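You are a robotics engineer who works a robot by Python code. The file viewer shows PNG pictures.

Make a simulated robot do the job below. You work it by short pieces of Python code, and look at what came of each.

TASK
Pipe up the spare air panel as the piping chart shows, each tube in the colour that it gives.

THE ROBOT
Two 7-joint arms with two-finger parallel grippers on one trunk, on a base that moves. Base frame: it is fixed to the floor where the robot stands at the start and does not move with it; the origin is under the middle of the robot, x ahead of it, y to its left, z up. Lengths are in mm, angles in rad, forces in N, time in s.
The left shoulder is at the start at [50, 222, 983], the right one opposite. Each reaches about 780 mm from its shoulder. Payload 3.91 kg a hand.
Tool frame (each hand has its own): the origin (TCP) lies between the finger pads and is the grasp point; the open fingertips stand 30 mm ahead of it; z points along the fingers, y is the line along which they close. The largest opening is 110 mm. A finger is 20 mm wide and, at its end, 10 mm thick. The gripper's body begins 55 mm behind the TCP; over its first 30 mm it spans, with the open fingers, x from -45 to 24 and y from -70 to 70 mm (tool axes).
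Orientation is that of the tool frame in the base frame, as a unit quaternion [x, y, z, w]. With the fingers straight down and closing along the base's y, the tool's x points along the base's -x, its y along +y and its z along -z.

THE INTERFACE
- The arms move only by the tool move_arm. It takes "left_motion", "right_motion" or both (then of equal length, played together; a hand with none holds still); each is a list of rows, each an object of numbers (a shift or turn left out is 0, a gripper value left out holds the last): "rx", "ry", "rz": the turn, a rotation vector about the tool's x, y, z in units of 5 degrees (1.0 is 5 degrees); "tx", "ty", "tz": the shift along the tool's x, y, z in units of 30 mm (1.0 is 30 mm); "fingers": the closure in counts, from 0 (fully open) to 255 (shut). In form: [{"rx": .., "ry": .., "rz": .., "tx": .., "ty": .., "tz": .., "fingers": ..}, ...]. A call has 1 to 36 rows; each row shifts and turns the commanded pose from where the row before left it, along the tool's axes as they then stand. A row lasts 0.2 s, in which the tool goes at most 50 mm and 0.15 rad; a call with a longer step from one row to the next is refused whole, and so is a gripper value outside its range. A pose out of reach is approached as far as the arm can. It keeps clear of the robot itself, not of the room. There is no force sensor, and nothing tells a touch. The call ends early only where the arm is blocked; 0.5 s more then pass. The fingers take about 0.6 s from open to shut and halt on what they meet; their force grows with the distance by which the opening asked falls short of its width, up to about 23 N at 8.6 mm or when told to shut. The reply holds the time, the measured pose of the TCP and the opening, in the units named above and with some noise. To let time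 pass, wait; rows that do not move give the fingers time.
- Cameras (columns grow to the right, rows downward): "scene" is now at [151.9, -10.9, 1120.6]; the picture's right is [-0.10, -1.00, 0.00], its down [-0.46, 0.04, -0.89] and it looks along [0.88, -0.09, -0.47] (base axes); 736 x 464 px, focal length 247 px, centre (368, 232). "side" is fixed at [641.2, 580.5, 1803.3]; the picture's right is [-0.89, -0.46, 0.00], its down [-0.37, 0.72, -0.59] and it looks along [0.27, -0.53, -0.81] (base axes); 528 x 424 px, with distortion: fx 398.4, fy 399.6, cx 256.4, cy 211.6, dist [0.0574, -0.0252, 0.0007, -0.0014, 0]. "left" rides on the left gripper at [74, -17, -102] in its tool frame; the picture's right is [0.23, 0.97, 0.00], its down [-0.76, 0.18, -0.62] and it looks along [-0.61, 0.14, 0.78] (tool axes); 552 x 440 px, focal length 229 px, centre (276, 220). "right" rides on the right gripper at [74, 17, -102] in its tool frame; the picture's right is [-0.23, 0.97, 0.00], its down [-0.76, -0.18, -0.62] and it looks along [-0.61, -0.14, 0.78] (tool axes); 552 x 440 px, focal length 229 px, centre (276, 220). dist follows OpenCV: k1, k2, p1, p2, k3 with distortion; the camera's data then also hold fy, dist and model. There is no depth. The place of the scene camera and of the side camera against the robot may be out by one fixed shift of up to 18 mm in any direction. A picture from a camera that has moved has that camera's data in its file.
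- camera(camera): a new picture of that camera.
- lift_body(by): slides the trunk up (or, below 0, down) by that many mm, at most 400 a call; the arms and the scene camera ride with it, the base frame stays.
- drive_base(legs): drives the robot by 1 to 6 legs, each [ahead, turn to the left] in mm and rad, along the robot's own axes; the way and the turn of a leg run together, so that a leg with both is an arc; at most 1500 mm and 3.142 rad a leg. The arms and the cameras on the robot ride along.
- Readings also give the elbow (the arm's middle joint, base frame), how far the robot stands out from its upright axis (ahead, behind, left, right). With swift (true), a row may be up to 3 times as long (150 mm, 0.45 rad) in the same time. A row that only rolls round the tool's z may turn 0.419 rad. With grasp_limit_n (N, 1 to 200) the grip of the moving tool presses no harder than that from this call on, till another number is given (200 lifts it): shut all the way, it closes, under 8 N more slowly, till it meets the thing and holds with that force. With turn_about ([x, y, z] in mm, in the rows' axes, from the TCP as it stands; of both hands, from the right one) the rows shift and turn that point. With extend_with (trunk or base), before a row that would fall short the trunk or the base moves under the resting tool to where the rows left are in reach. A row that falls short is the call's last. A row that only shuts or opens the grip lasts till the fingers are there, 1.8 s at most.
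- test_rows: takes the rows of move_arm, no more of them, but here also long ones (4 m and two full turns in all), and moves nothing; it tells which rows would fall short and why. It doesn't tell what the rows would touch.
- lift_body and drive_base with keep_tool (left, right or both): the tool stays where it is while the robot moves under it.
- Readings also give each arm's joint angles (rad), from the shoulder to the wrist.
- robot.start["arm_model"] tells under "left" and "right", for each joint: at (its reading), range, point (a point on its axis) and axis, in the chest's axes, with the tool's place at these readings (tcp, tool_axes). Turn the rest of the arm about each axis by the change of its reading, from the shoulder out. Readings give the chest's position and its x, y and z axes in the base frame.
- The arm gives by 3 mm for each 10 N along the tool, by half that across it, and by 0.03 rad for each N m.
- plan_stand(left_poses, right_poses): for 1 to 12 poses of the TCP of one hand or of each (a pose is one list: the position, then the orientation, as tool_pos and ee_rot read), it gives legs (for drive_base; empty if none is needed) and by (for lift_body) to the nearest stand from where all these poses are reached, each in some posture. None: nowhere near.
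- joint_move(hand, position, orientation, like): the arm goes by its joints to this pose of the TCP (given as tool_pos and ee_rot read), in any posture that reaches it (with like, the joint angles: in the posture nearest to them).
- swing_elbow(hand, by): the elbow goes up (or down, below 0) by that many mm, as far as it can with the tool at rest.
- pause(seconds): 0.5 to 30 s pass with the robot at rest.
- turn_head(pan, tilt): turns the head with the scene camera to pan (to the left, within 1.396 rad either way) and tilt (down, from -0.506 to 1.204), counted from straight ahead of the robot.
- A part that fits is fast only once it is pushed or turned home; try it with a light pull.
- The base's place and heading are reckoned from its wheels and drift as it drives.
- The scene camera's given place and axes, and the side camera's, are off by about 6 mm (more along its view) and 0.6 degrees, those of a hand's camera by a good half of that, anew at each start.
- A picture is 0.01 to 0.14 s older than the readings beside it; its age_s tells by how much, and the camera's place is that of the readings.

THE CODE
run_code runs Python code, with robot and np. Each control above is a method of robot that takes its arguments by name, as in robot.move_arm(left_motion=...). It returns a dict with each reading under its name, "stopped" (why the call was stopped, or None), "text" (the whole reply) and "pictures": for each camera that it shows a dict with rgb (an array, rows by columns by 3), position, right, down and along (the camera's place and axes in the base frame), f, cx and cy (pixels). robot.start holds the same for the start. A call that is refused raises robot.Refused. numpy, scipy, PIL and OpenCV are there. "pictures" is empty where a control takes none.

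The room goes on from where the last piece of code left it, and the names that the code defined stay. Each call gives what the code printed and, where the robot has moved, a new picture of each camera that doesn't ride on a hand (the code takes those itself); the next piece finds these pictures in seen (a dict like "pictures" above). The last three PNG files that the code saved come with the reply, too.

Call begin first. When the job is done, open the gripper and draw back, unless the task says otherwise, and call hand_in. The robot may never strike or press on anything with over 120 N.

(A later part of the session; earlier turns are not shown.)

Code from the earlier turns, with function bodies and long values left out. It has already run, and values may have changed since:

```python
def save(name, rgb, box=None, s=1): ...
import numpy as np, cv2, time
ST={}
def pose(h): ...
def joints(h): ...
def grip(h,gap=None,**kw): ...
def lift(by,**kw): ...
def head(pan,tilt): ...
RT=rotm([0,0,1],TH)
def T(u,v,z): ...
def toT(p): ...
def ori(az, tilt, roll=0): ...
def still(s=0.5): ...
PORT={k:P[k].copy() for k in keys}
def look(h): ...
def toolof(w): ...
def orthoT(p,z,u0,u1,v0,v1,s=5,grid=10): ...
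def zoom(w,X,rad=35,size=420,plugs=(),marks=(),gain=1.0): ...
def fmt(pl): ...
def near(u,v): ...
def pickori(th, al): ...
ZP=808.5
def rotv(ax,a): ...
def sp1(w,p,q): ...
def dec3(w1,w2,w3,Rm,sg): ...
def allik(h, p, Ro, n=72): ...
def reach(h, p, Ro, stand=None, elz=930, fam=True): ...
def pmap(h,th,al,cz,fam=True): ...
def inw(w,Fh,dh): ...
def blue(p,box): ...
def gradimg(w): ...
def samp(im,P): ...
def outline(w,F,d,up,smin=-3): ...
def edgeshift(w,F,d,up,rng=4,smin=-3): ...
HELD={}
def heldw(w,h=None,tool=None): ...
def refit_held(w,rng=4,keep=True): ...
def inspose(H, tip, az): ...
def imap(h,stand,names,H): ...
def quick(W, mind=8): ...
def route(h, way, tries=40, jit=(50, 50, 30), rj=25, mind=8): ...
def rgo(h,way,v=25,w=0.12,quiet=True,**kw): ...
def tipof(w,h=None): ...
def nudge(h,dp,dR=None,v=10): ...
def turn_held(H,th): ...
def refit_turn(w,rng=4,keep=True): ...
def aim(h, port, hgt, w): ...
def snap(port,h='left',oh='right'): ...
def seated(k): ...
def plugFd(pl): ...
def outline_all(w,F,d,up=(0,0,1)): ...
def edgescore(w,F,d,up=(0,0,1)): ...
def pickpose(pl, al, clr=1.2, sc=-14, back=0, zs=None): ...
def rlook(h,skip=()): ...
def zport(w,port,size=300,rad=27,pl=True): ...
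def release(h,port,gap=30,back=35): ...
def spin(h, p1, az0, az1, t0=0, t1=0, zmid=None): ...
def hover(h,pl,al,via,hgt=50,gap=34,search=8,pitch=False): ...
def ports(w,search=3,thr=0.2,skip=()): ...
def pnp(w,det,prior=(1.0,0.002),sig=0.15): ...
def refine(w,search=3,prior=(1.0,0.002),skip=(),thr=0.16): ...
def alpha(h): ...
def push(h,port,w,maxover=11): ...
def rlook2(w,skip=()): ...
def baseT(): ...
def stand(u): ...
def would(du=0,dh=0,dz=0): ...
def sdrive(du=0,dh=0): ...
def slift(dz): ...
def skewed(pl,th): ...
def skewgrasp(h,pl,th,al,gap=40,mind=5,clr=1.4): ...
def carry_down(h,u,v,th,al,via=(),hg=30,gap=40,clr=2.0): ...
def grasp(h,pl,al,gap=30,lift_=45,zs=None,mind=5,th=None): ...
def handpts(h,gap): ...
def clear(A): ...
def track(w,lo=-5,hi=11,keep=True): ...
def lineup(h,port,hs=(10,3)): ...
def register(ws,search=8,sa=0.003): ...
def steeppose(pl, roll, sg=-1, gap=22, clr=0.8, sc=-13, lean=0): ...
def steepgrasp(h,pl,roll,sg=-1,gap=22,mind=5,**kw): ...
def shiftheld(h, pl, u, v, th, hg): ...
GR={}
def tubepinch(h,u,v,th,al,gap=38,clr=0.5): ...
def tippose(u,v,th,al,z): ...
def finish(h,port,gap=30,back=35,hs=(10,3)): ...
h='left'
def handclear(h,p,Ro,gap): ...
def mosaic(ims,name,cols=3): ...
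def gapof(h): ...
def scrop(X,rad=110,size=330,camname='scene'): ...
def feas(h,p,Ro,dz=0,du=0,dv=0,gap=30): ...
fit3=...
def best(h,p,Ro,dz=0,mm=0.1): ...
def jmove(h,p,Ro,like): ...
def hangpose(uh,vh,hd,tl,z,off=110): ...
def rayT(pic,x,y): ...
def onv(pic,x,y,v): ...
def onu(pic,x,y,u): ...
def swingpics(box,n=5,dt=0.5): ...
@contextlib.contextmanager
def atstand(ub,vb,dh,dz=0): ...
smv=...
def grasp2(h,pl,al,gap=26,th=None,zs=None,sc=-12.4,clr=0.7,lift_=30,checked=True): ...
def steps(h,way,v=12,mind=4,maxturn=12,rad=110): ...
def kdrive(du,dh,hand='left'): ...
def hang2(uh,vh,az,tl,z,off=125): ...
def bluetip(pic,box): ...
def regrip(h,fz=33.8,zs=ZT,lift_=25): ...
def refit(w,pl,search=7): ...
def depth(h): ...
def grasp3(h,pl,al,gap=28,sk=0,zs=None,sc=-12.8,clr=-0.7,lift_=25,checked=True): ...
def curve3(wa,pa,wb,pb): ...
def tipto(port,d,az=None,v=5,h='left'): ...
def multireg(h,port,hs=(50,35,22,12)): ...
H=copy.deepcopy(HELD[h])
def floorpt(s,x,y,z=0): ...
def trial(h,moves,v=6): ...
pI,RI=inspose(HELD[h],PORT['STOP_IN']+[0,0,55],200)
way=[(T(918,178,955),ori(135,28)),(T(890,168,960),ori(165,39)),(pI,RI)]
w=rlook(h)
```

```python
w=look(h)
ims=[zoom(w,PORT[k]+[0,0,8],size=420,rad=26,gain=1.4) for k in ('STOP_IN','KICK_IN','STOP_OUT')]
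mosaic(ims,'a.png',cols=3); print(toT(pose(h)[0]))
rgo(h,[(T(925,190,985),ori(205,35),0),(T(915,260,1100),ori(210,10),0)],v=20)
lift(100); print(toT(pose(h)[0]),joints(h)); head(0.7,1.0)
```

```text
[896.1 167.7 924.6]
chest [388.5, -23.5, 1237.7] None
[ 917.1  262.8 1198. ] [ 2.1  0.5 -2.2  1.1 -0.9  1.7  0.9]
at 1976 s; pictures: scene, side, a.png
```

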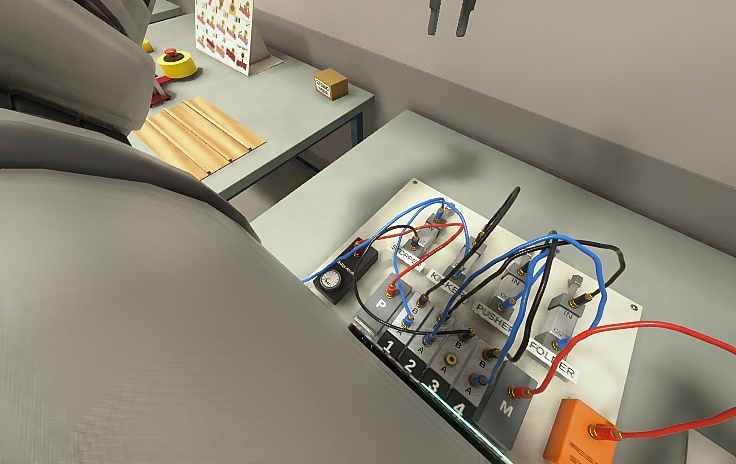

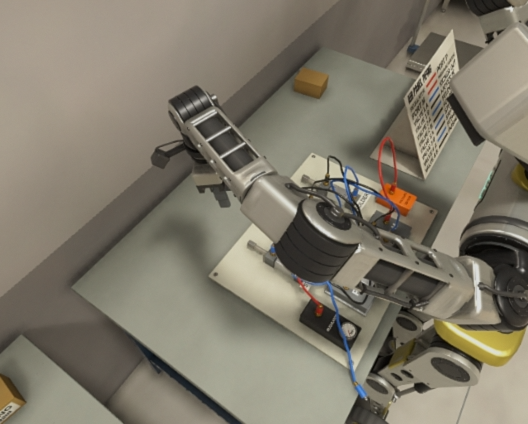

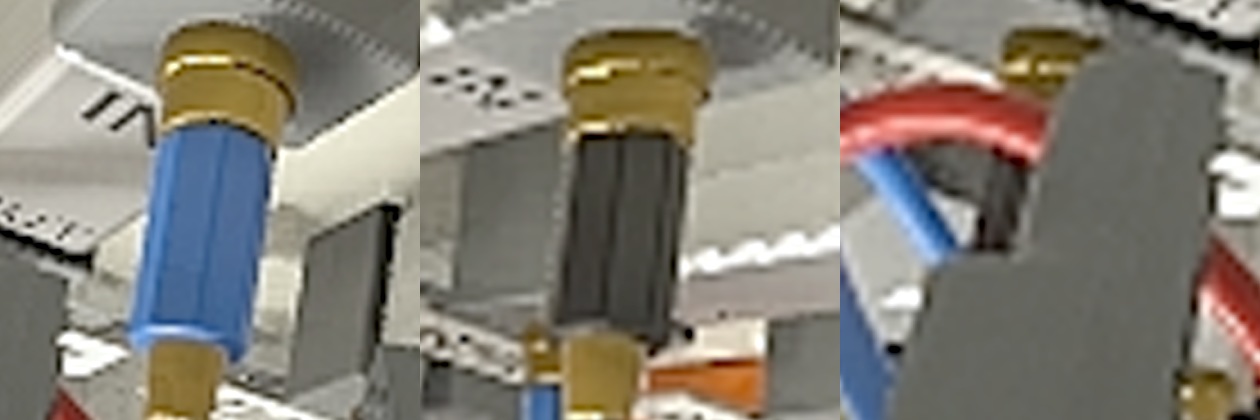

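```python
print(would(-190)); stand(195); head(0.5,0.8); print(toT(pose(h)[0]),joints(h))
s=robot.camera(camera='scene')['pictures']['scene']; s2=robot.camera(camera='side')['pictures']['side']
mosaic([zoom(s,T(520,350,810),size=500,rad=130,gain=1.1),zoom(s2,T(520,350,810),size=500,rad=130,gain=1.1)],'a.png',cols=2)
```

```text
{}
base [206.1, 9.7, -0.161] None stands [617.0, 293.0, 431.0, 538.0]
stand [195.101, 49.429, -0.012]
[ 731.3  264.6 1199.7] [ 2.1  0.5 -2.2  1.1 -0.9  1.7  0.9]
at 1980 s; pictures: scene, side, a.png
```

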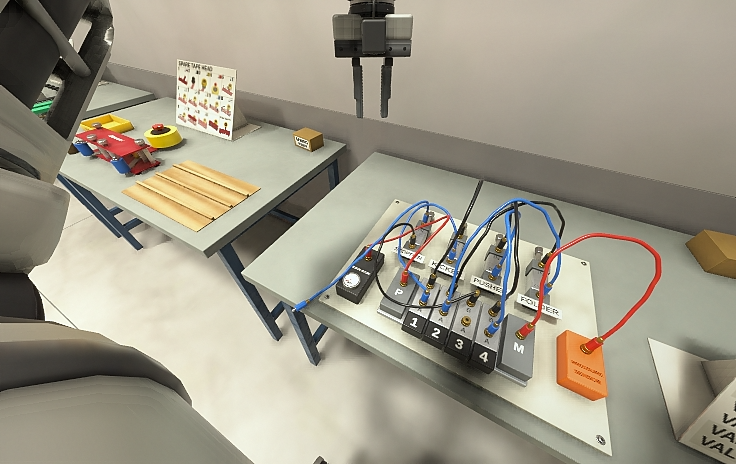

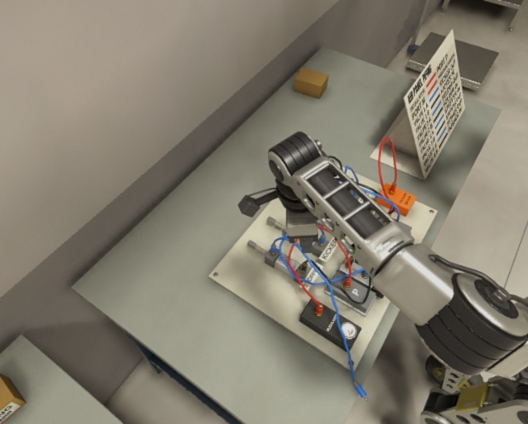

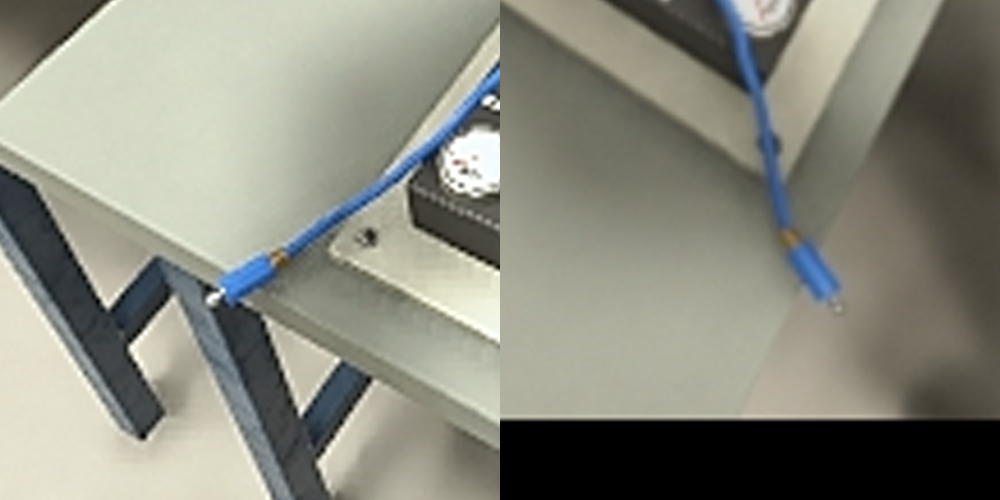

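```python
def pick3(s_,pix): return pix
for du in (0,-60,60):
  print('du',du)
  for az in (-45,-30,-15,0):
    print('  pick',az,feas(h,T(520,345,830),ori(az,-38),du=du),'|',feas(h,T(530,345,950),ori(az,-25),du=du))
  for az in (-15,0,15,30):
    p,Ro=inspose(H,PORT['3A'],az); print('  ins',az,feas(h,p,Ro,du=du),'|',feas(h,p+[0,0,80],Ro,du=du),handclear(h,p-[0,0,10],Ro,24) if du==0 else '')
print(robot.start['arm_model']['left'])
```

```text
(obs)
du 0
  pick -45 m0.07 D431 panel 4 j7 1.8 | m0.05 D351 panel 115 j7 -2.9
  pick -30 m0.15 D448 panel 3 j7 -2.8 | m0.21 D365 panel 115 j7 -2.8
  pick -15 m0.26 D460 panel -8 j7 -2.7 | m0.38 D376 panel 114 j7 -2.6
  pick 0 m0.39 D468 panel 2 j7 -2.6 | m0.50 D383 plugs 110 j7 -2.5
  ins -15 m0.30 D372 plugs 53 j7 -1.0 | m0.47 D339 plugs 118 j7 -1.2 (np.float64(49.0), [24.0, 72.0, -55.0, 0.0], [567.0, 78.0, 922.0])
  ins 0 m0.40 D392 panel 66 j7 -1.0 | m0.49 D361 plugs 126 j7 -1.1 (np.float64(56.4), [24.0, -72.0, -55.0, 0.0], [546.0, -82.0, 922.0])
  ins 15 m0.38 D419 plugs 58 j7 -1.0 | m0.36 D390 plugs 120 j7 -0.9 (np.float64(54.0), [24.0, -36.0, -55.0, 0.0], [558.0, -64.0, 922.0])
  ins 30 m0.28 D450 plugs 47 j7 -0.8 | m0.28 D423 plugs 116 j7 -0.7 (np.float64(42.2), [24.0, -36.0, -55.0, 0.0], [574.0, -77.0, 922.0])
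du -60
  pick -45 m0.10 D481 panel 4 j7 1.9 | no D408
  pick -30 m0.09 D498 panel 3 j7 2.1 | m0.09 D422 panel 115 j7 -2.9
  pick -15 m0.15 D510 panel -8 j7 2.4 | m0.27 D432 panel 114 j7 -2.7
  pick 0 m0.25 D518 panel 2 j7 -2.8 | m0.43 D439 plugs 110 j7 -2.6
  ins -15 m0.36 D412 plugs 53 j7 -1.3 | m0.51 D382 plugs 118 j7 -1.4 
  ins 0 m0.44 D429 panel 66 j7 -1.1 | m0.52 D401 plugs 126 j7 -1.3 
  ins 15 m0.39 D454 plugs 58 j7 -1.1 | m0.43 D428 plugs 120 j7 -1.1 
  ins 30 m0.32 D485 plugs 47 j7 -1.1 | m0.31 D460 plugs 116 j7 -0.9 
du 60
  pick -45 m0.23 D385 panel 4 j7 -2.8 | m0.18 D295 panel 115 j7 -2.8
  pick -30 m0.30 D400 panel 3 j7 -2.7 | m0.32 D309 panel 115 j7 -2.7
  pick -15 m0.39 D413 panel -8 j7 -2.6 | m0.39 D321 panel 114 j7 -2.5
  pick 0 m0.49 D421 panel 2 j7 -2.5 | m0.42 D328 plugs 110 j7 -2.4
  ins -15 m0.28 D338 plugs 53 j7 -0.9 | m0.32 D302 plugs 118 j7 -1.1 
  ins 0 m0.35 D361 panel 66 j7 -0.9 | m0.39 D327 plugs 126 j7 -0.9 
  ins 15 m0.29 D389 plugs 58 j7 -0.8 | m0.30 D358 plugs 120 j7 -0.7 
  ins 30 m0.21 D421 plugs 47 j7 -0.6 | m0.21 D392 plugs 116 j7 -0.6 
{'at': [2.13908, 0.6154, -1.39609, 1.63031, -1.03114, 2.00992, -1.95931], 'range': [[-1.15192, 2.96706], [-0.40143, 2.56563], [-2.56563, 2.56563], [0.03491, 2.51327], [-2.86234, 2.86234], [-2.00713, 2.00713], [-3.00197, 3.00197]], 'point': [[50.0, 157.8, 0.0], [50.0, 222.2, 0.0], [111.4, 273.8, 39.2], [262.5, 377.9, 139.8], [308.4, 311.4, 188.3], [375.8, 147.4, 271.7], [375.8, 147.4, 216.7]], 'axis': [[0.0, -1.0, 0.0], [-0.5381, 0.0, 0.8429], [-0.6883, -0.5772, -0.4394], [0.6145, -0.1419, -0.7761], [-0.344, 0.8371, -0.4255], [0.9248, 0.3803, 0.0006], [-0.0007, 0.0001, 1.0]], 'slides': [False, False, False, False, False, False, False], 'tcp': [375.9, 147.4, 81.7], 'tool_axes': [[-1.0, -0.0017, -0.0007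], [-0.0017, 1.0, -0.0001], [0.0007, -0.0001, -1.0]]}
at 1980 s; pictures: none, as the robot has not moved
```

```python
rgo(h,[(T(700,330,1180),ori(150,0),0),(T(660,370,1150),ori(90,-10),0),(T(620,380,1100),ori(30,-20),0)],v=25,w=0.13)
print(joints(h),would(50)); stand(245)
rgo(h,[(T(590,350,1020),ori(-10,-25),0),(T(530,350,930),ori(-28,-32),0)],v=18)
still(); wa=look(h); save('a.png',wa['rgb']); print(joints(h),toT(np.array(ST['left_elbow'])))
```

```text
[ 2.   1.1 -2.   1.5 -1.1  1.7 -2.2] {}
base [249.8, 1.9, -0.159] None stands [515.0, 293.0, 546.0, 538.0]
stand [239.437, 47.227, -0.01]
[ 1.6  1.1 -2.2  2.  -1.5  1.6 -2.7] [ 467.8  501.  1233.4]
at 1991 s; pictures: scene, side, a.png
```

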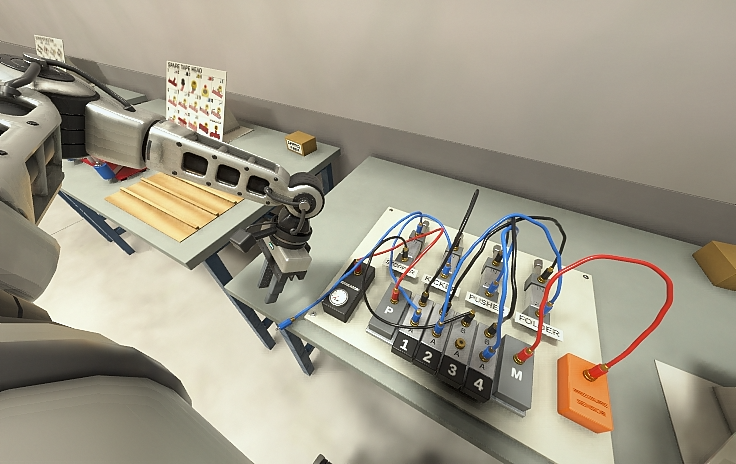

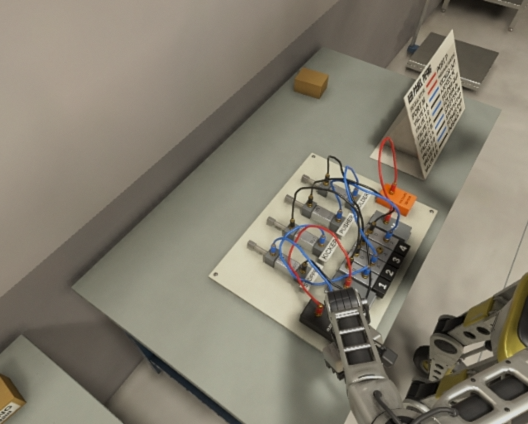

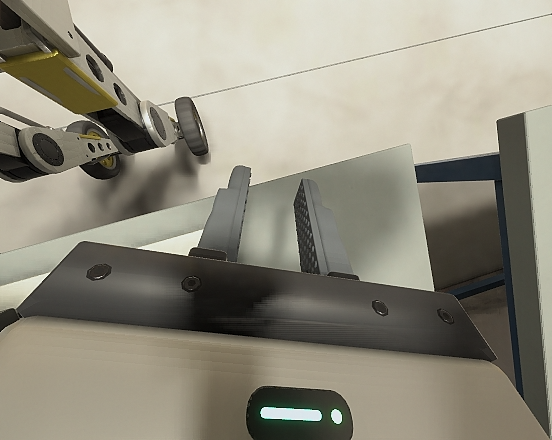

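```python
nudge(h,RT@np.array([0,-45,-5.]),v=12); still(); wa=look(h); save('a.png',wa['rgb'])
save('b.png',orthoT(wa,808,440,620,260,400,4,20)); print(toT(pose(h)[0]))
```

```text
[530.7 305.4 925.2]
at 1993 s; pictures: scene, side, a.png, b.png
```

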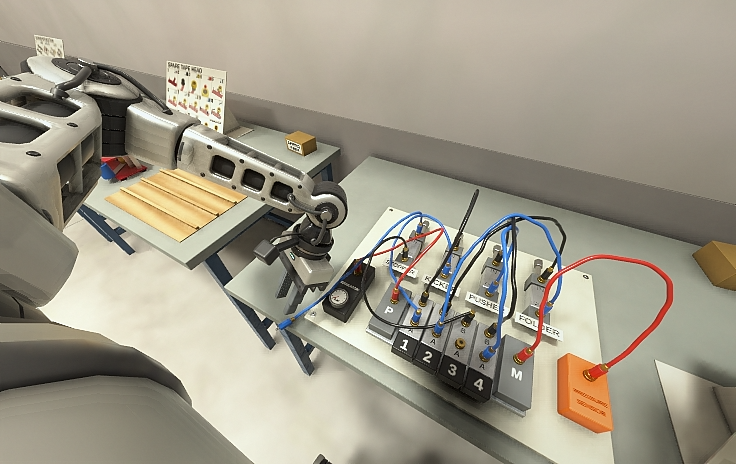

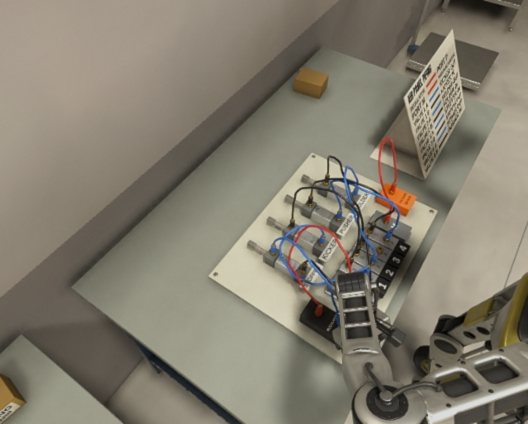

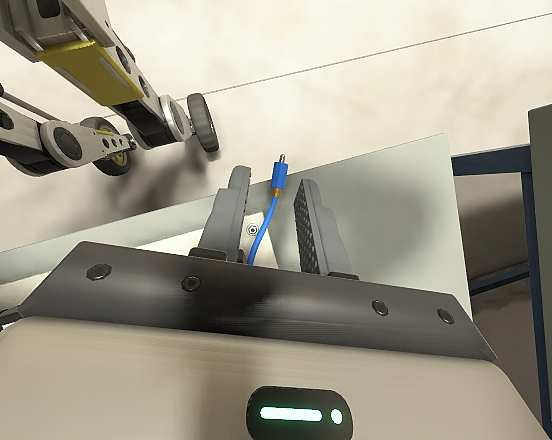

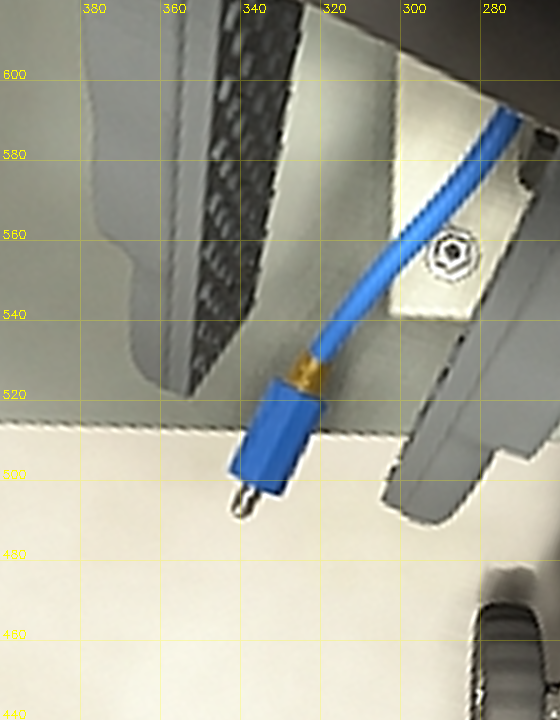

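```python
rgo(h,[(T(500,300,905),ori(-10,-25),0)],v=12); still(); wb=look(h)
rgo(h,[(T(545,330,895),ori(-12,-45),0)],v=12); still(); wc=look(h)
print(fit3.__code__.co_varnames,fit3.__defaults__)
ims=[zoom(x,T(510,331,808),size=400,rad=35,gain=1.2) for x in (wa,wb,wc)]
mosaic(ims,'a.png',cols=3); save('b.png',wc['rgb'])
```

```text
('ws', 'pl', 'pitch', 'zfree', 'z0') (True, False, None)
at 1997 s; pictures: scene, side, a.png, b.png
```

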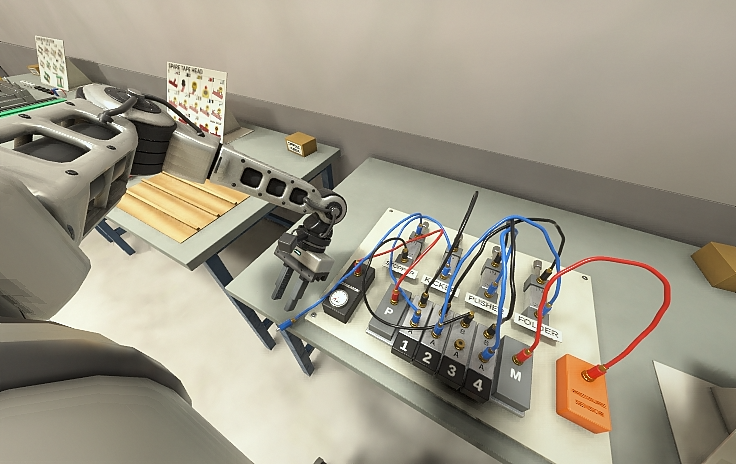

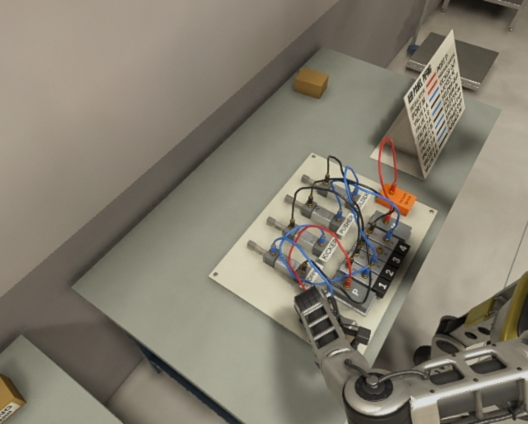

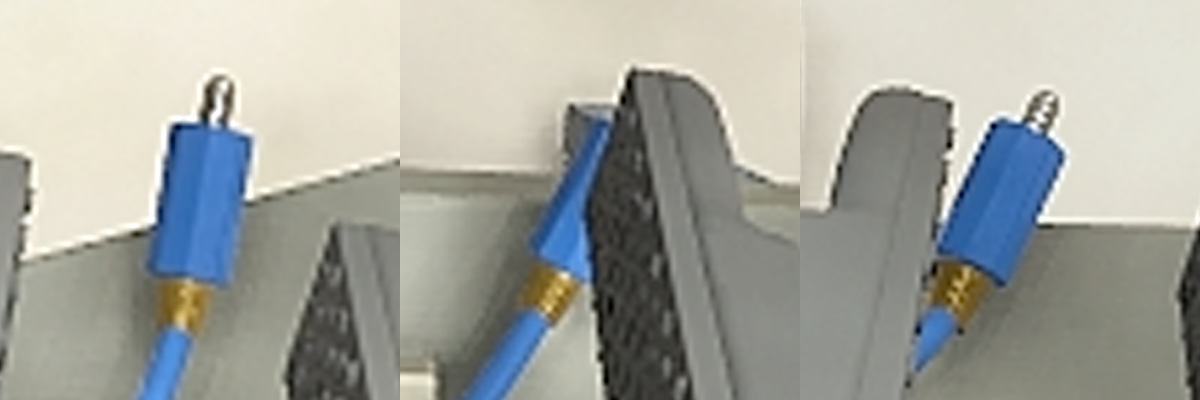

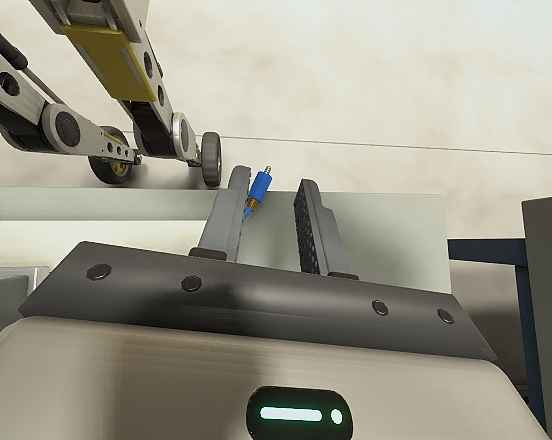

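```python
grip(h,70)
rgo(h,[(T(512,322,890),ori(-22,-25),0)],v=12); still(); wb=look(h)
rgo(h,[(T(490,300,900),ori(20,0),0),(T(485,285,885),ori(55,18),0)],v=14); still(); wd=look(h)
pl0=dict(u=510,v=331,th=156,pit=-10,z=808.5,col='blue')
ims=[zoom(x,T(510,331,808),size=400,rad=40,gain=1.2) for x in (wa,wb,wc,wd)]
mosaic(ims,'a.png',cols=4); save('b.png',wd['rgb'])
```

```text
Traceback (most recent call last):
  File "code287", line 3, in <module>
    rgo(h,[(T(490,300,900),ori(20,0),0),(T(485,285,885),ori(55,18),0)],v=14); still(); wd=look(h)
    ~~~^^^^^^^^^^^^^^^^^^^^^^^^^^^^^^^^^^^^^^^^^^^^^^^^^^^^^^^^^^^^^^^^^^^^^
  File "code37", line 22, in rgo
    W=route(h,way,**kw)
  File "code37", line 20, in route
    raise Bad('no route: '+last)
Bad: no route: wrist distance 225
at 1999 s; pictures: scene, side
```

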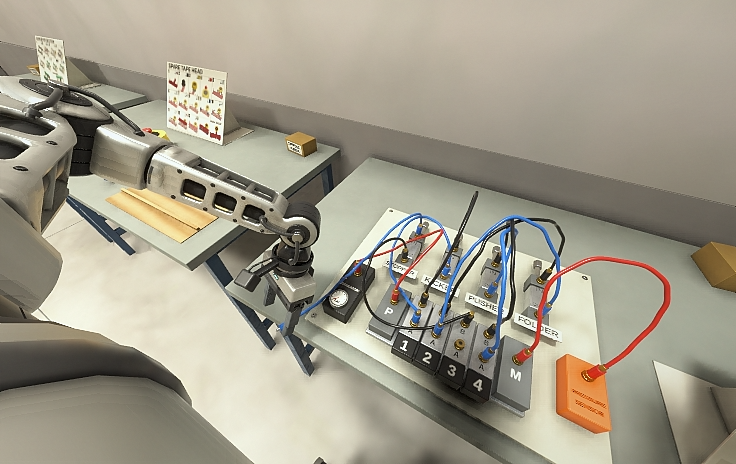

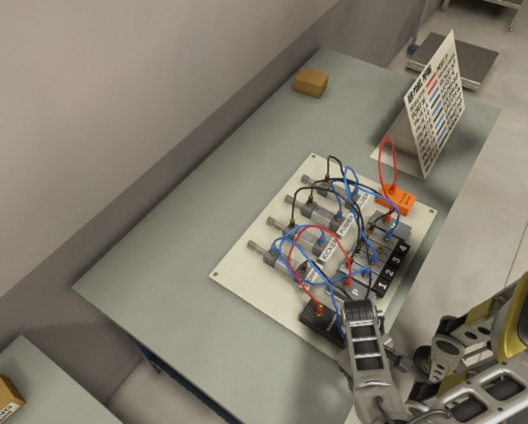

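```python
print(feas(h,T(505,280,880),ori(45,-8)))
rgo(h,[(T(505,280,880),ori(45,-8),0)],v=14); still(); wd=look(h)
ims=[zoom(x,T(510,331,808),size=400,rad=40,gain=1.2) for x in (wa,wb,wc,wd)]
mosaic(ims,'a.png',cols=4); save('b.png',wd['rgb'])
```

```text
m0.23 D278 panel 62 j7 -1.3
at 2002 s; pictures: scene, side, a.png, b.png
```

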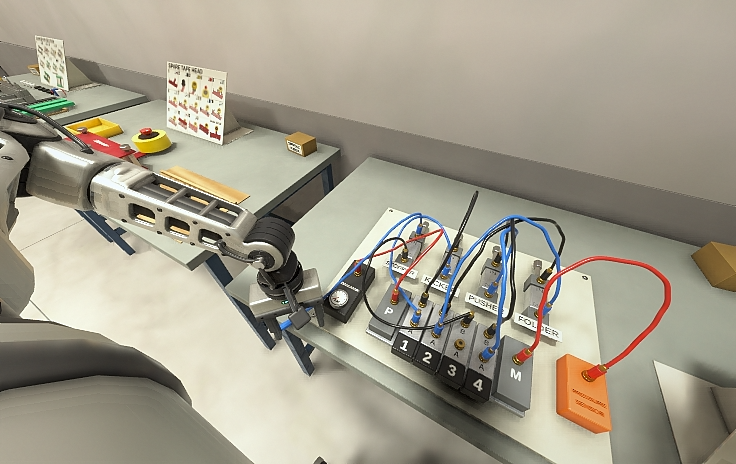

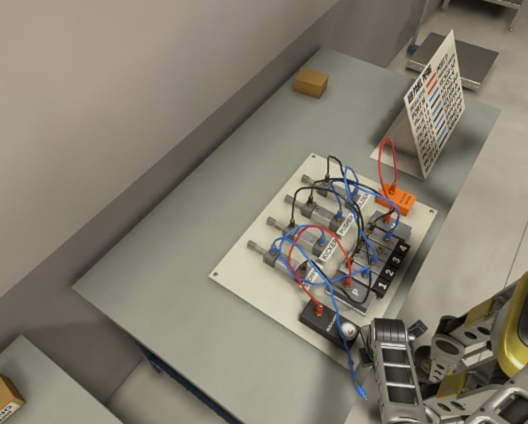

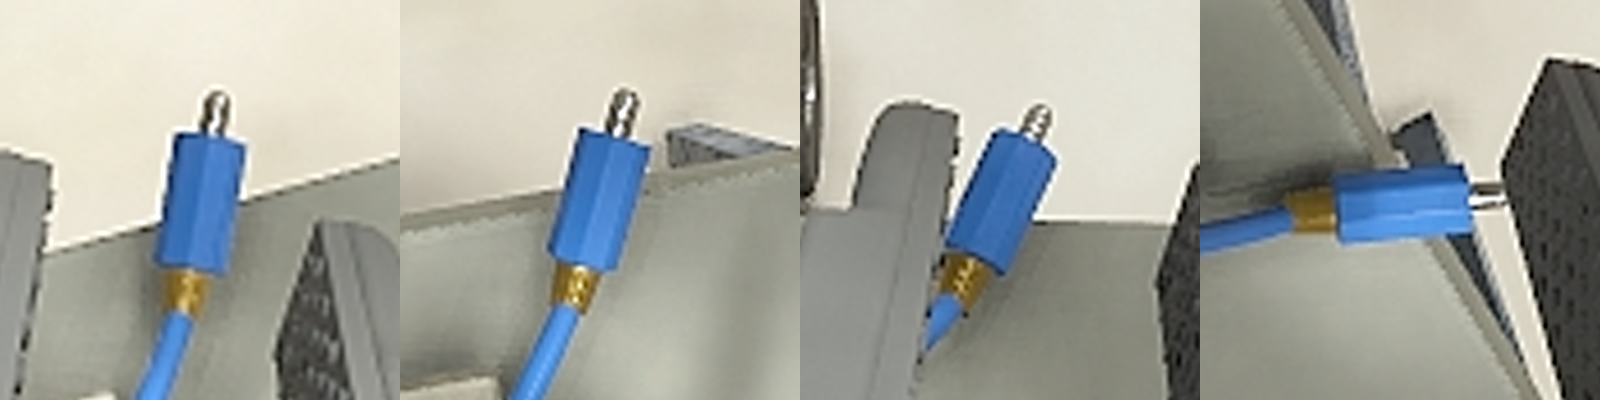

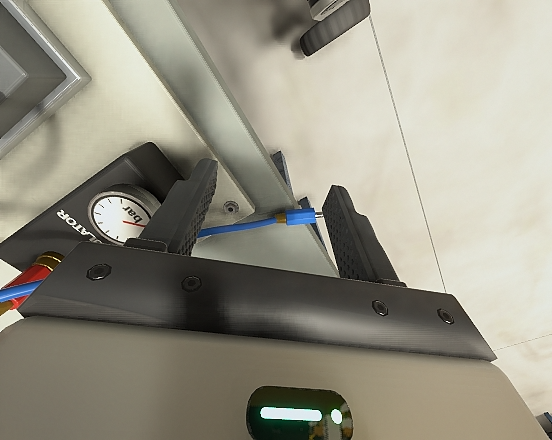

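```python
best_=None
for pit in (-20,-10,0,10,20):
    q=fit3([wa,wb,wc,wd],dict(u=510,v=331,th=156,pit=pit,z=808.5,col='blue'),pitch=True,zfree=True); print(pit,fmt(q))
    if best_ is None or q['score']>best_['score']: best_=q
plE=best_; F,d=plugFd(plE); print(toT(F),RT.T@d)
mosaic([zoom(x,T(510,331,808),size=400,rad=35,gain=1.2,plugs=[plugFd(plE)]) for x in (wa,wb,wc,wd)],'a.png',cols=4)
save('b.png',orthoT(wb,801.5,480,560,290,380,8,10))
```

```text
-20 {'u': 510.5, 'v': 330.7, 'th': 153.6, 'pit': -2.1, 'z': 808.6, 'col': 'blue', 'score': 6.7}
-10 {'u': 510.5, 'v': 330.7, 'th': 153.6, 'pit': -2.1, 'z': 808.6, 'col': 'blue', 'score': 6.7}
0 {'u': 510.5, 'v': 330.7, 'th': 153.3, 'pit': -0.9, 'z': 808.5, 'col': 'blue', 'score': 6.7}
10 {'u': 510.5, 'v': 330.7, 'th': 153.2, 'pit': -0.6, 'z': 808.6, 'col': 'blue', 'score': 6.7}
20 {'u': 510.4, 'v': 330.8, 'th': 153.2, 'pit': 3.1, 'z': 807.7, 'col': 'blue', 'score': 6.7}
[498.9 336.6 808.8] [-0.9  0.4  0. ]
at 2002 s; pictures: a.png, b.png
```

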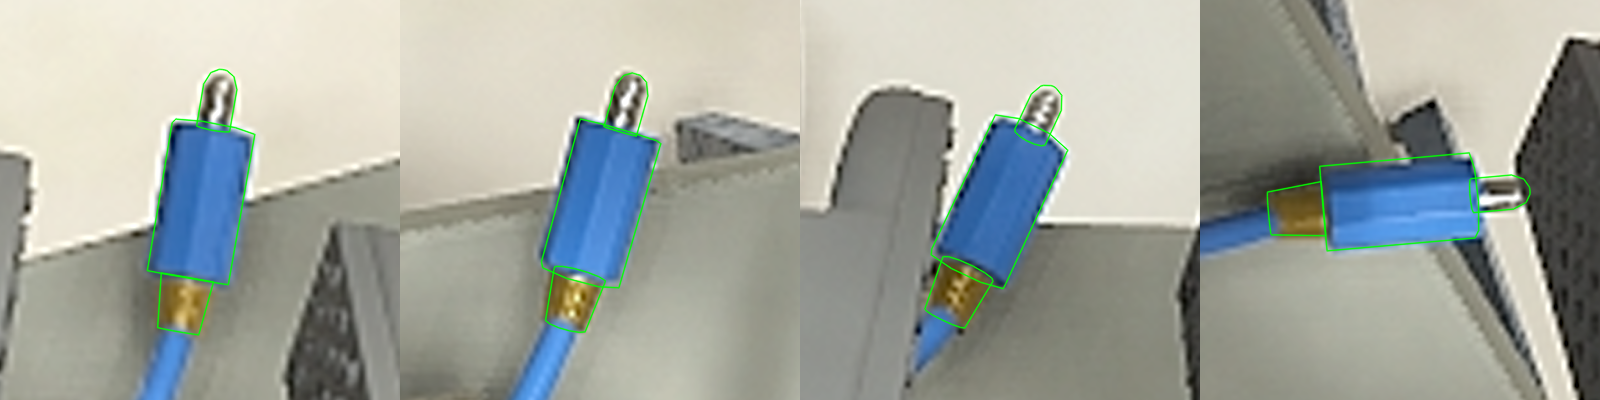

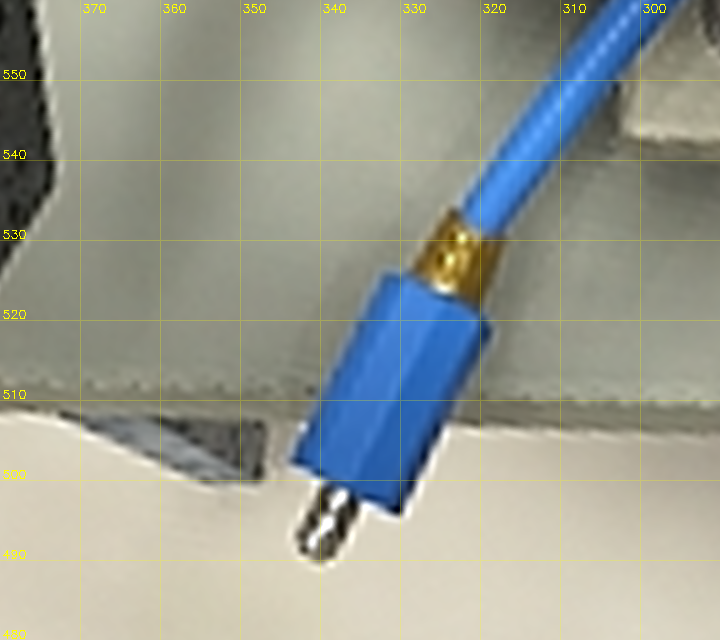

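```python
pl=dict(plE); pl['pit']=0.0; pl['z']=808.5
for al in (42,45,48,52):
    for sk in (0,-8):
        p,Ro=pickpose(skewed(pl,pl['th']+sk),al,sc=-13.2,clr=-0.7); print(al,sk,toT(p),feas(h,p,Ro),handclear(h,p,Ro,28))
wq=wd; save('a.png',orthoT(wd,855,540,720,180,330,5,20))
```

```text
42 0 [523.9 324.  828.3] m0.28 D444 panel -15 j7 -2.7 (np.float64(-15.5), [-45.0, -36.0, -70.0, 0.0], [581.0, 255.0, 842.0])
42 -8 [522.8 322.2 828.3] m0.25 D435 panel -14 j7 -2.8 (np.float64(-14.3), [-45.0, -36.0, -85.0, 0.0], [579.0, 239.0, 852.0])
45 0 [523.3 324.3 829.1] m0.30 D434 panel -14 j7 -2.7 (np.float64(-14.9), [-45.0, -36.0, -70.0, 0.0], [580.0, 256.0, 847.0])
45 -8 [522.3 322.6 829.1] m0.26 D425 panel -9 j7 -2.7 (np.float64(-9.3), [-45.0, -36.0, -70.0, 0.0], [569.0, 247.0, 847.0])
48 0 [522.7 324.6 829.8] m0.32 D423 panel -14 j7 -2.7 (np.float64(-14.1), [-45.0, -36.0, -70.0, 0.0], [578.0, 256.0, 852.0])
48 -8 [521.7 323.  829.8] m0.28 D415 panel -7 j7 -2.7 (np.float64(-7.8), [-45.0, -36.0, -70.0, 0.0], [567.0, 248.0, 852.0])
52 0 [521.8 325.  830.6] m0.34 D410 panel -7 j7 -2.7 (np.float64(-7.9), [-45.0, -36.0, -70.0, 0.0], [576.0, 258.0, 858.0])
52 -8 [520.9 323.5 830.6] m0.30 D402 panel -5 j7 -2.7 (np.float64(-5.6), [-45.0, -36.0, -70.0, 0.0], [565.0, 249.0, 858.0])
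at 2002 s; pictures: a.png
```

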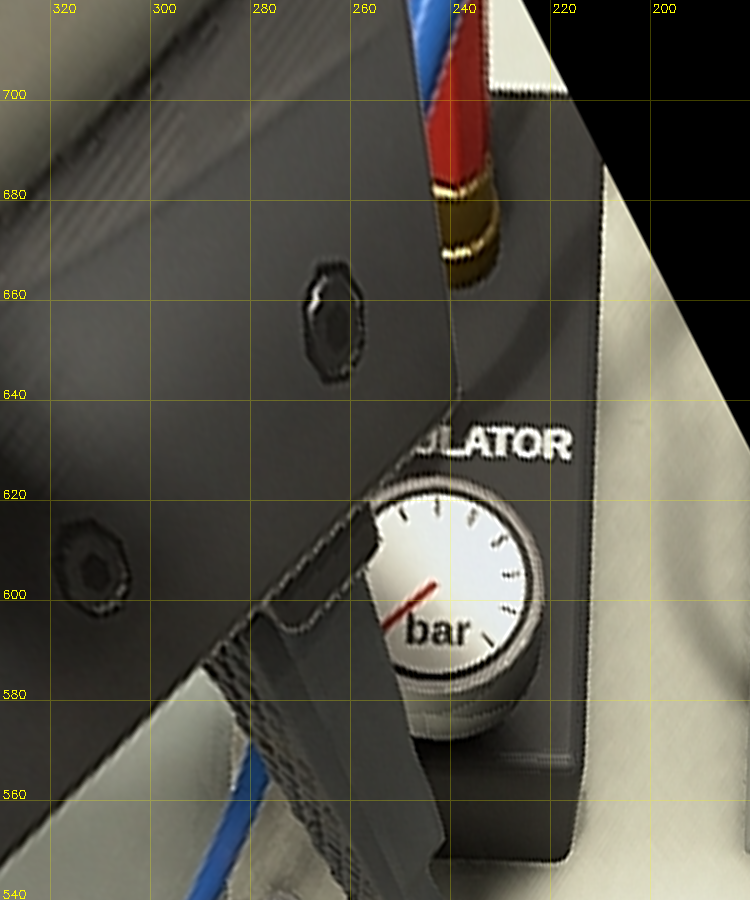

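```python
for al in (65,70,75):
    p,Ro=pickpose(pl,al,sc=-13,clr=0.3); print(al,toT(p),feas(h,p,Ro),handclear(h,p,Ro,28))
p,Ro=pickpose(pl,70,sc=-13,clr=0.3)
rgo(h,[(T(510,305,895),ori(10,-15),0),(p+[0,0,45],Ro,0)],v=14); grip(h,28); still(); w=look(h); pl=refit(w,pl); print(fmt(pl),joints(h))
save('a.png',zoom(w,plugFd(pl)[0]-10*plugFd(pl)[1],size=400,rad=40,gain=1.3,plugs=[plugFd(pl)]))
```

```text
65 [518.7 326.6 833.2] m0.41 D368 panel 0 j7 -2.6 (np.float64(0.1), [-45.0, -36.0, -55.0, 0.0], [560.0, 266.0, 864.0])
70 [518.4 326.8 833.4] m0.42 D354 panel 4 j7 -2.6 (np.float64(4.8), [-45.0, -36.0, -55.0, 0.0], [557.0, 267.0, 870.0])
75 [519.2 326.4 833.4] m0.44 D342 panel 10 j7 -2.6 (np.float64(10.4), [-45.0, -36.0, -55.0, 0.0], [555.0, 268.0, 875.0])
{'u': 510.5, 'v': 330.9, 'th': 153.6, 'pit': 0.0, 'z': 808.5, 'col': 'blue', 'score': 6.9} [ 1.5  1.1 -2.2  2.1 -1.8  1.3 -2.6]
at 2007 s; pictures: scene, side, a.png
```

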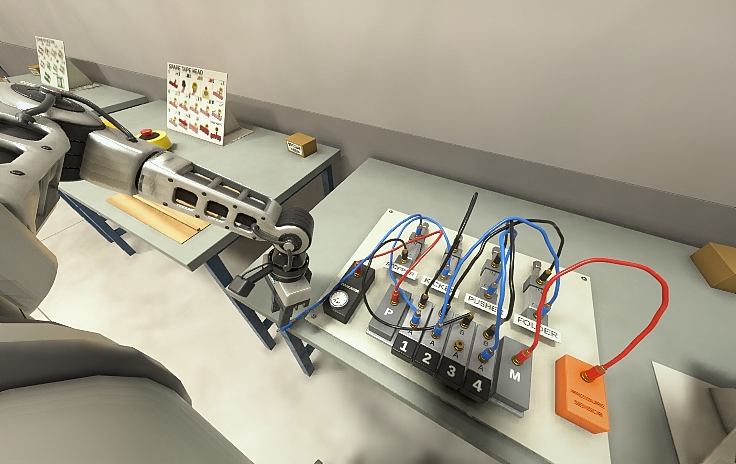

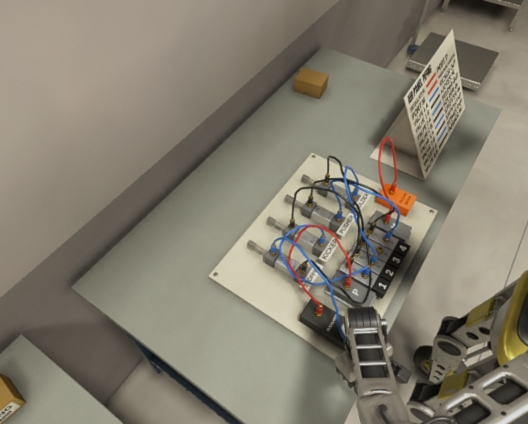

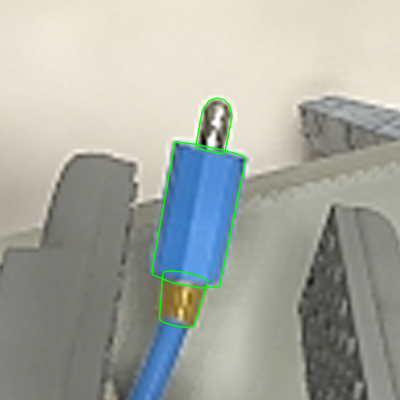

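```python
al=78
p,Ro=pickpose(pl,al,sc=-13,clr=0.2); print(handclear(h,p,Ro,28))
tp,tR=toolof(w); nudge(h,p+[0,0,12]-tp,Ro@tR.T,v=8); still(); w=look(h); pl=refit(w,pl); print(fmt(pl))
for it in range(2):
    p,Ro=pickpose(pl,al,sc=-13,clr=0.2); tp,tR=toolof(w); nudge(h,p-tp,Ro@tR.T,v=4); still(); w=look(h); pl=refit(w,pl,5); print(fmt(pl),toT(p-toolof(w)[0]).round(1))
g=grip(h)[0]; still(); GR[h]=pose(h); print('gap',g); plG=dict(pl)
ims=[]
if 11<g<16:
    for (u,v,th,hg) in [(511,331,pl['th'],6),(523,360,152,7),(548,405,150,7),(585,455,148,6)]:
        q,Rq=shiftheld(h,plG,u,v,th,hg); p0,R0=pose(h); nudge(h,q-p0,Rq@R0.T,v=6); still(); w=look(h); print(toT(pose(h)[0]).round(0),ST[h+'_finger_gap'])
        ims.append(zoom(w,T(u,v,ZP+hg),size=300,rad=45,gain=1.3))
        if ST[h+'_finger_gap']<11: print('LOST'); break
    mosaic(ims,'a.png',cols=len(ims))
```

```text
(np.float64(12.7), [-45.0, -36.0, -55.0, 0.0], [555.0, 269.0, 878.0])
{'u': 510.7, 'v': 330.9, 'th': 153.3, 'pit': 0.0, 'z': 808.5, 'col': 'blue', 'score': 5.7}
{'u': 511.3, 'v': 330.9, 'th': 153.6, 'pit': 0.0, 'z': 808.5, 'col': 'blue', 'score': 5.6} [-0.5 -0.4  0.3]
{'u': 510.6, 'v': 331.3, 'th': 153.6, 'pit': 0.0, 'z': 808.5, 'col': 'blue', 'score': 5.7} [ 0.6 -0.6 -0.3]
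gap 13.7
[522. 326. 840.] 13.7
[533. 354. 840.] 13.7
[558. 400. 840.] 13.7
[578. 425. 839.] 13.7
at 2021 s; pictures: scene, side, a.png
```

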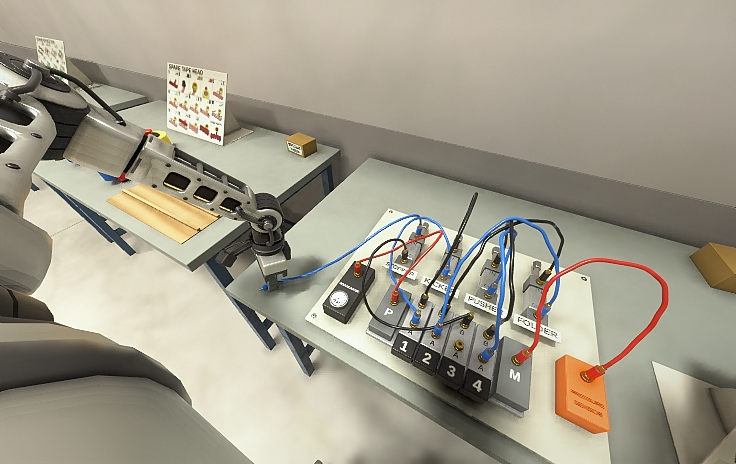

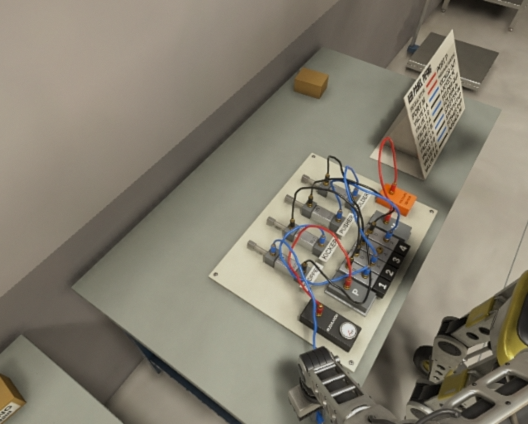

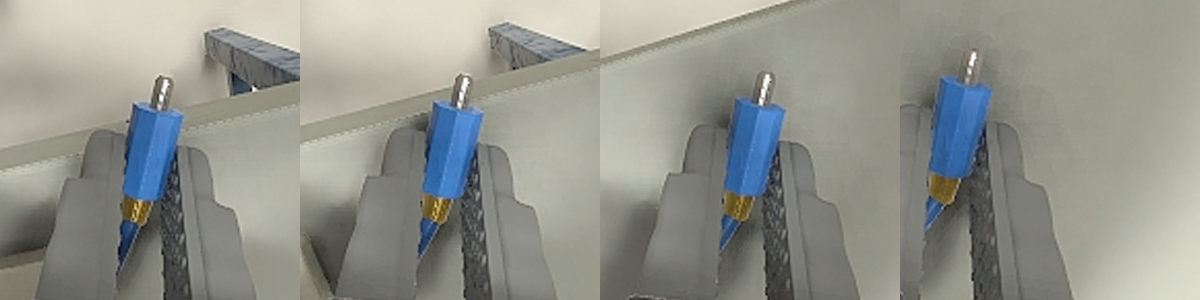

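```python
print(joints(h),ST.get('left hand out of reach, approached as far as the arm can'),ST['stopped'])
p1,R1=pose(h); p0,R0=GR[h]; C=p1+R1@R0.T@(T(plG['u'],plG['v'],ZP)-p0); dd=RT.T@R1@R0.T@plugFd(plG)[1]; print(toT(C),np.degrees(np.arctan2(dd[1],dd[0])),dd)
for du in (0,60,100):
  for th in (150,160,170):
    q=dict(plG,u=565,v=425,th=th); p,Ro=pickpose(q,44,sc=-13,clr=-0.7); print(du,th,feas(h,p,Ro,du=du),'|',feas(h,p+[0,0,40],Ro,du=du),handclear(h,p,Ro,28) if du==0 else '')
```

```text
[ 1.7  1.1 -2.6  1.8 -1.7  0.9 -3. ] row 7 (row 7: joint 3, 7 at its end (1 is at the shoulder); short by 6.0 mm and 0.0 rad) None
[568.2 430.6 814.6] 148.67437871156903 [-0.9  0.5  0. ]
0 150 m0.17 D489 panel 30 j7 2.3 | m0.13 D467 panel 49 j7 2.2 (np.float64(30.3), [-45.0, -72.0, -55.0, 0.0], [603.0, 320.0, 835.0])
0 160 m0.22 D503 panel 36 j7 2.3 | m0.19 D481 panel 58 j7 2.2 (np.float64(36.9), [-45.0, -72.0, -55.0, 0.0], [620.0, 328.0, 835.0])
0 170 m0.28 D515 panel 46 j7 2.3 | m0.25 D494 panel 71 j7 2.3 (np.float64(46.7), [-45.0, -72.0, -55.0, 0.0], [636.0, 339.0, 835.0])
60 150 m0.13 D443 panel 30 j7 2.2 | m0.10 D418 panel 49 j7 2.2 
60 160 m0.18 D457 panel 36 j7 2.2 | m0.15 D433 panel 58 j7 2.2 
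60 170 m0.24 D469 panel 46 j7 2.2 | m0.20 D446 panel 71 j7 2.2 
100 150 m0.15 D414 panel 30 j7 -2.8 | m0.17 D388 panel 48 j7 -2.8 
100 160 m0.17 D428 panel 36 j7 -2.8 | m0.19 D403 panel 58 j7 -2.8 
100 170 m0.20 D441 panel 46 j7 -2.8 | m0.23 D416 panel 70 j7 -2.8
at 2021 s; pictures: none, as the robot has not moved
```

```python
for (u,v) in [(545,385),(550,400),(560,395),(540,400)]:
    for th in (160,170,178):
        q=dict(plG,u=u,v=v,th=th); p,Ro=pickpose(q,44,sc=-13,clr=-0.7); ps,Rs=shiftheld(h,plG,u,v,th,3)
        t=quick({h:[(ps,Rs),(p+[0,0,3],Ro),(p+[0,0,30],Ro)]},4)
        print(u,v,th,feas(h,p,Ro),handclear(h,p,Ro,28)[0],t)
```

```text
545 385 160 m0.12 D479 panel 7 j7 2.3 7.7 None
545 385 170 m0.17 D489 panel 21 j7 2.3 21.7 None
545 385 178 m0.22 D496 panel 24 j7 2.4 24.7 None
550 400 160 m0.18 D485 panel 22 j7 2.3 22.1 None
550 400 170 m0.23 D496 panel 26 j7 2.4 26.9 None
550 400 178 m0.27 D504 panel 34 j7 2.4 34.7 None
560 395 160 m0.17 D492 panel 17 j7 2.3 17.7 None
560 395 170 m0.22 D503 panel 24 j7 2.4 24.4 None
560 395 178 m0.27 D510 panel 31 j7 2.4 31.1 None
540 400 160 m0.16 D478 panel 22 j7 2.3 22.1 None
540 400 170 m0.21 D489 panel 26 j7 2.3 26.8 None
540 400 178 m0.25 D496 panel 34 j7 2.4 34.4 None
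at 2021 s; pictures: scene, side
```

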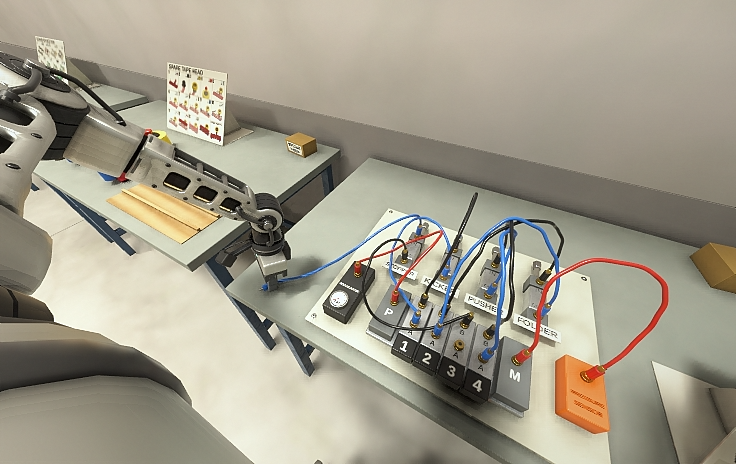

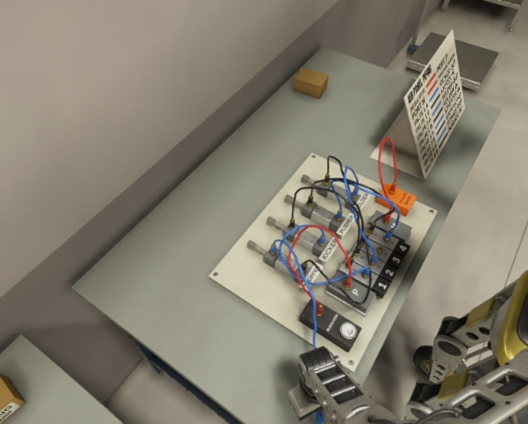

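```python
for hg in (6,0.3):
    q,Rq=shiftheld(h,plG,548,398,166,hg); p0,R0=pose(h); nudge(h,q-p0,Rq@R0.T,v=5); still()
print(toT(pose(h)[0]),joints(h)); grip(h,26); still(1.0); w=look(h)
pl=refit(w,dict(plG,u=548,v=398,th=166)); print(fmt(pl)); z1=zoom(w,T(548,398,ZP),size=400,rad=45,gain=1.3,plugs=[plugFd(pl)])
p,Ro=pickpose(pl,44,sc=-13,clr=-0.7); p0,R0=pose(h)
nudge(h,np.array([0,0,6.]),v=5); smv(h,p+[0,0,10],Ro,v=8,mind=4); still(); w=look(h); pl=refit(w,pl); print(fmt(pl),joints(h))
mosaic([z1,zoom(w,T(548,398,ZP),size=400,rad=45,gain=1.3,plugs=[plugFd(pl)])],'a.png',cols=2)
```

```text
[557.7 396.2 834.7] [ 1.5  1.2 -2.3  1.8 -1.7  1.  -2.7]
{'u': 547.3, 'v': 398.8, 'th': 165.9, 'pit': 0.0, 'z': 808.5, 'col': 'blue', 'score': 5.6}
{'u': 547.1, 'v': 398.0, 'th': 164.4, 'pit': 0.0, 'z': 808.5, 'col': 'blue', 'score': 5.9} [ 1.3  0.8 -2.2  1.3 -1.3  1.5 -2.9]
at 2029 s; pictures: scene, side, a.png
```

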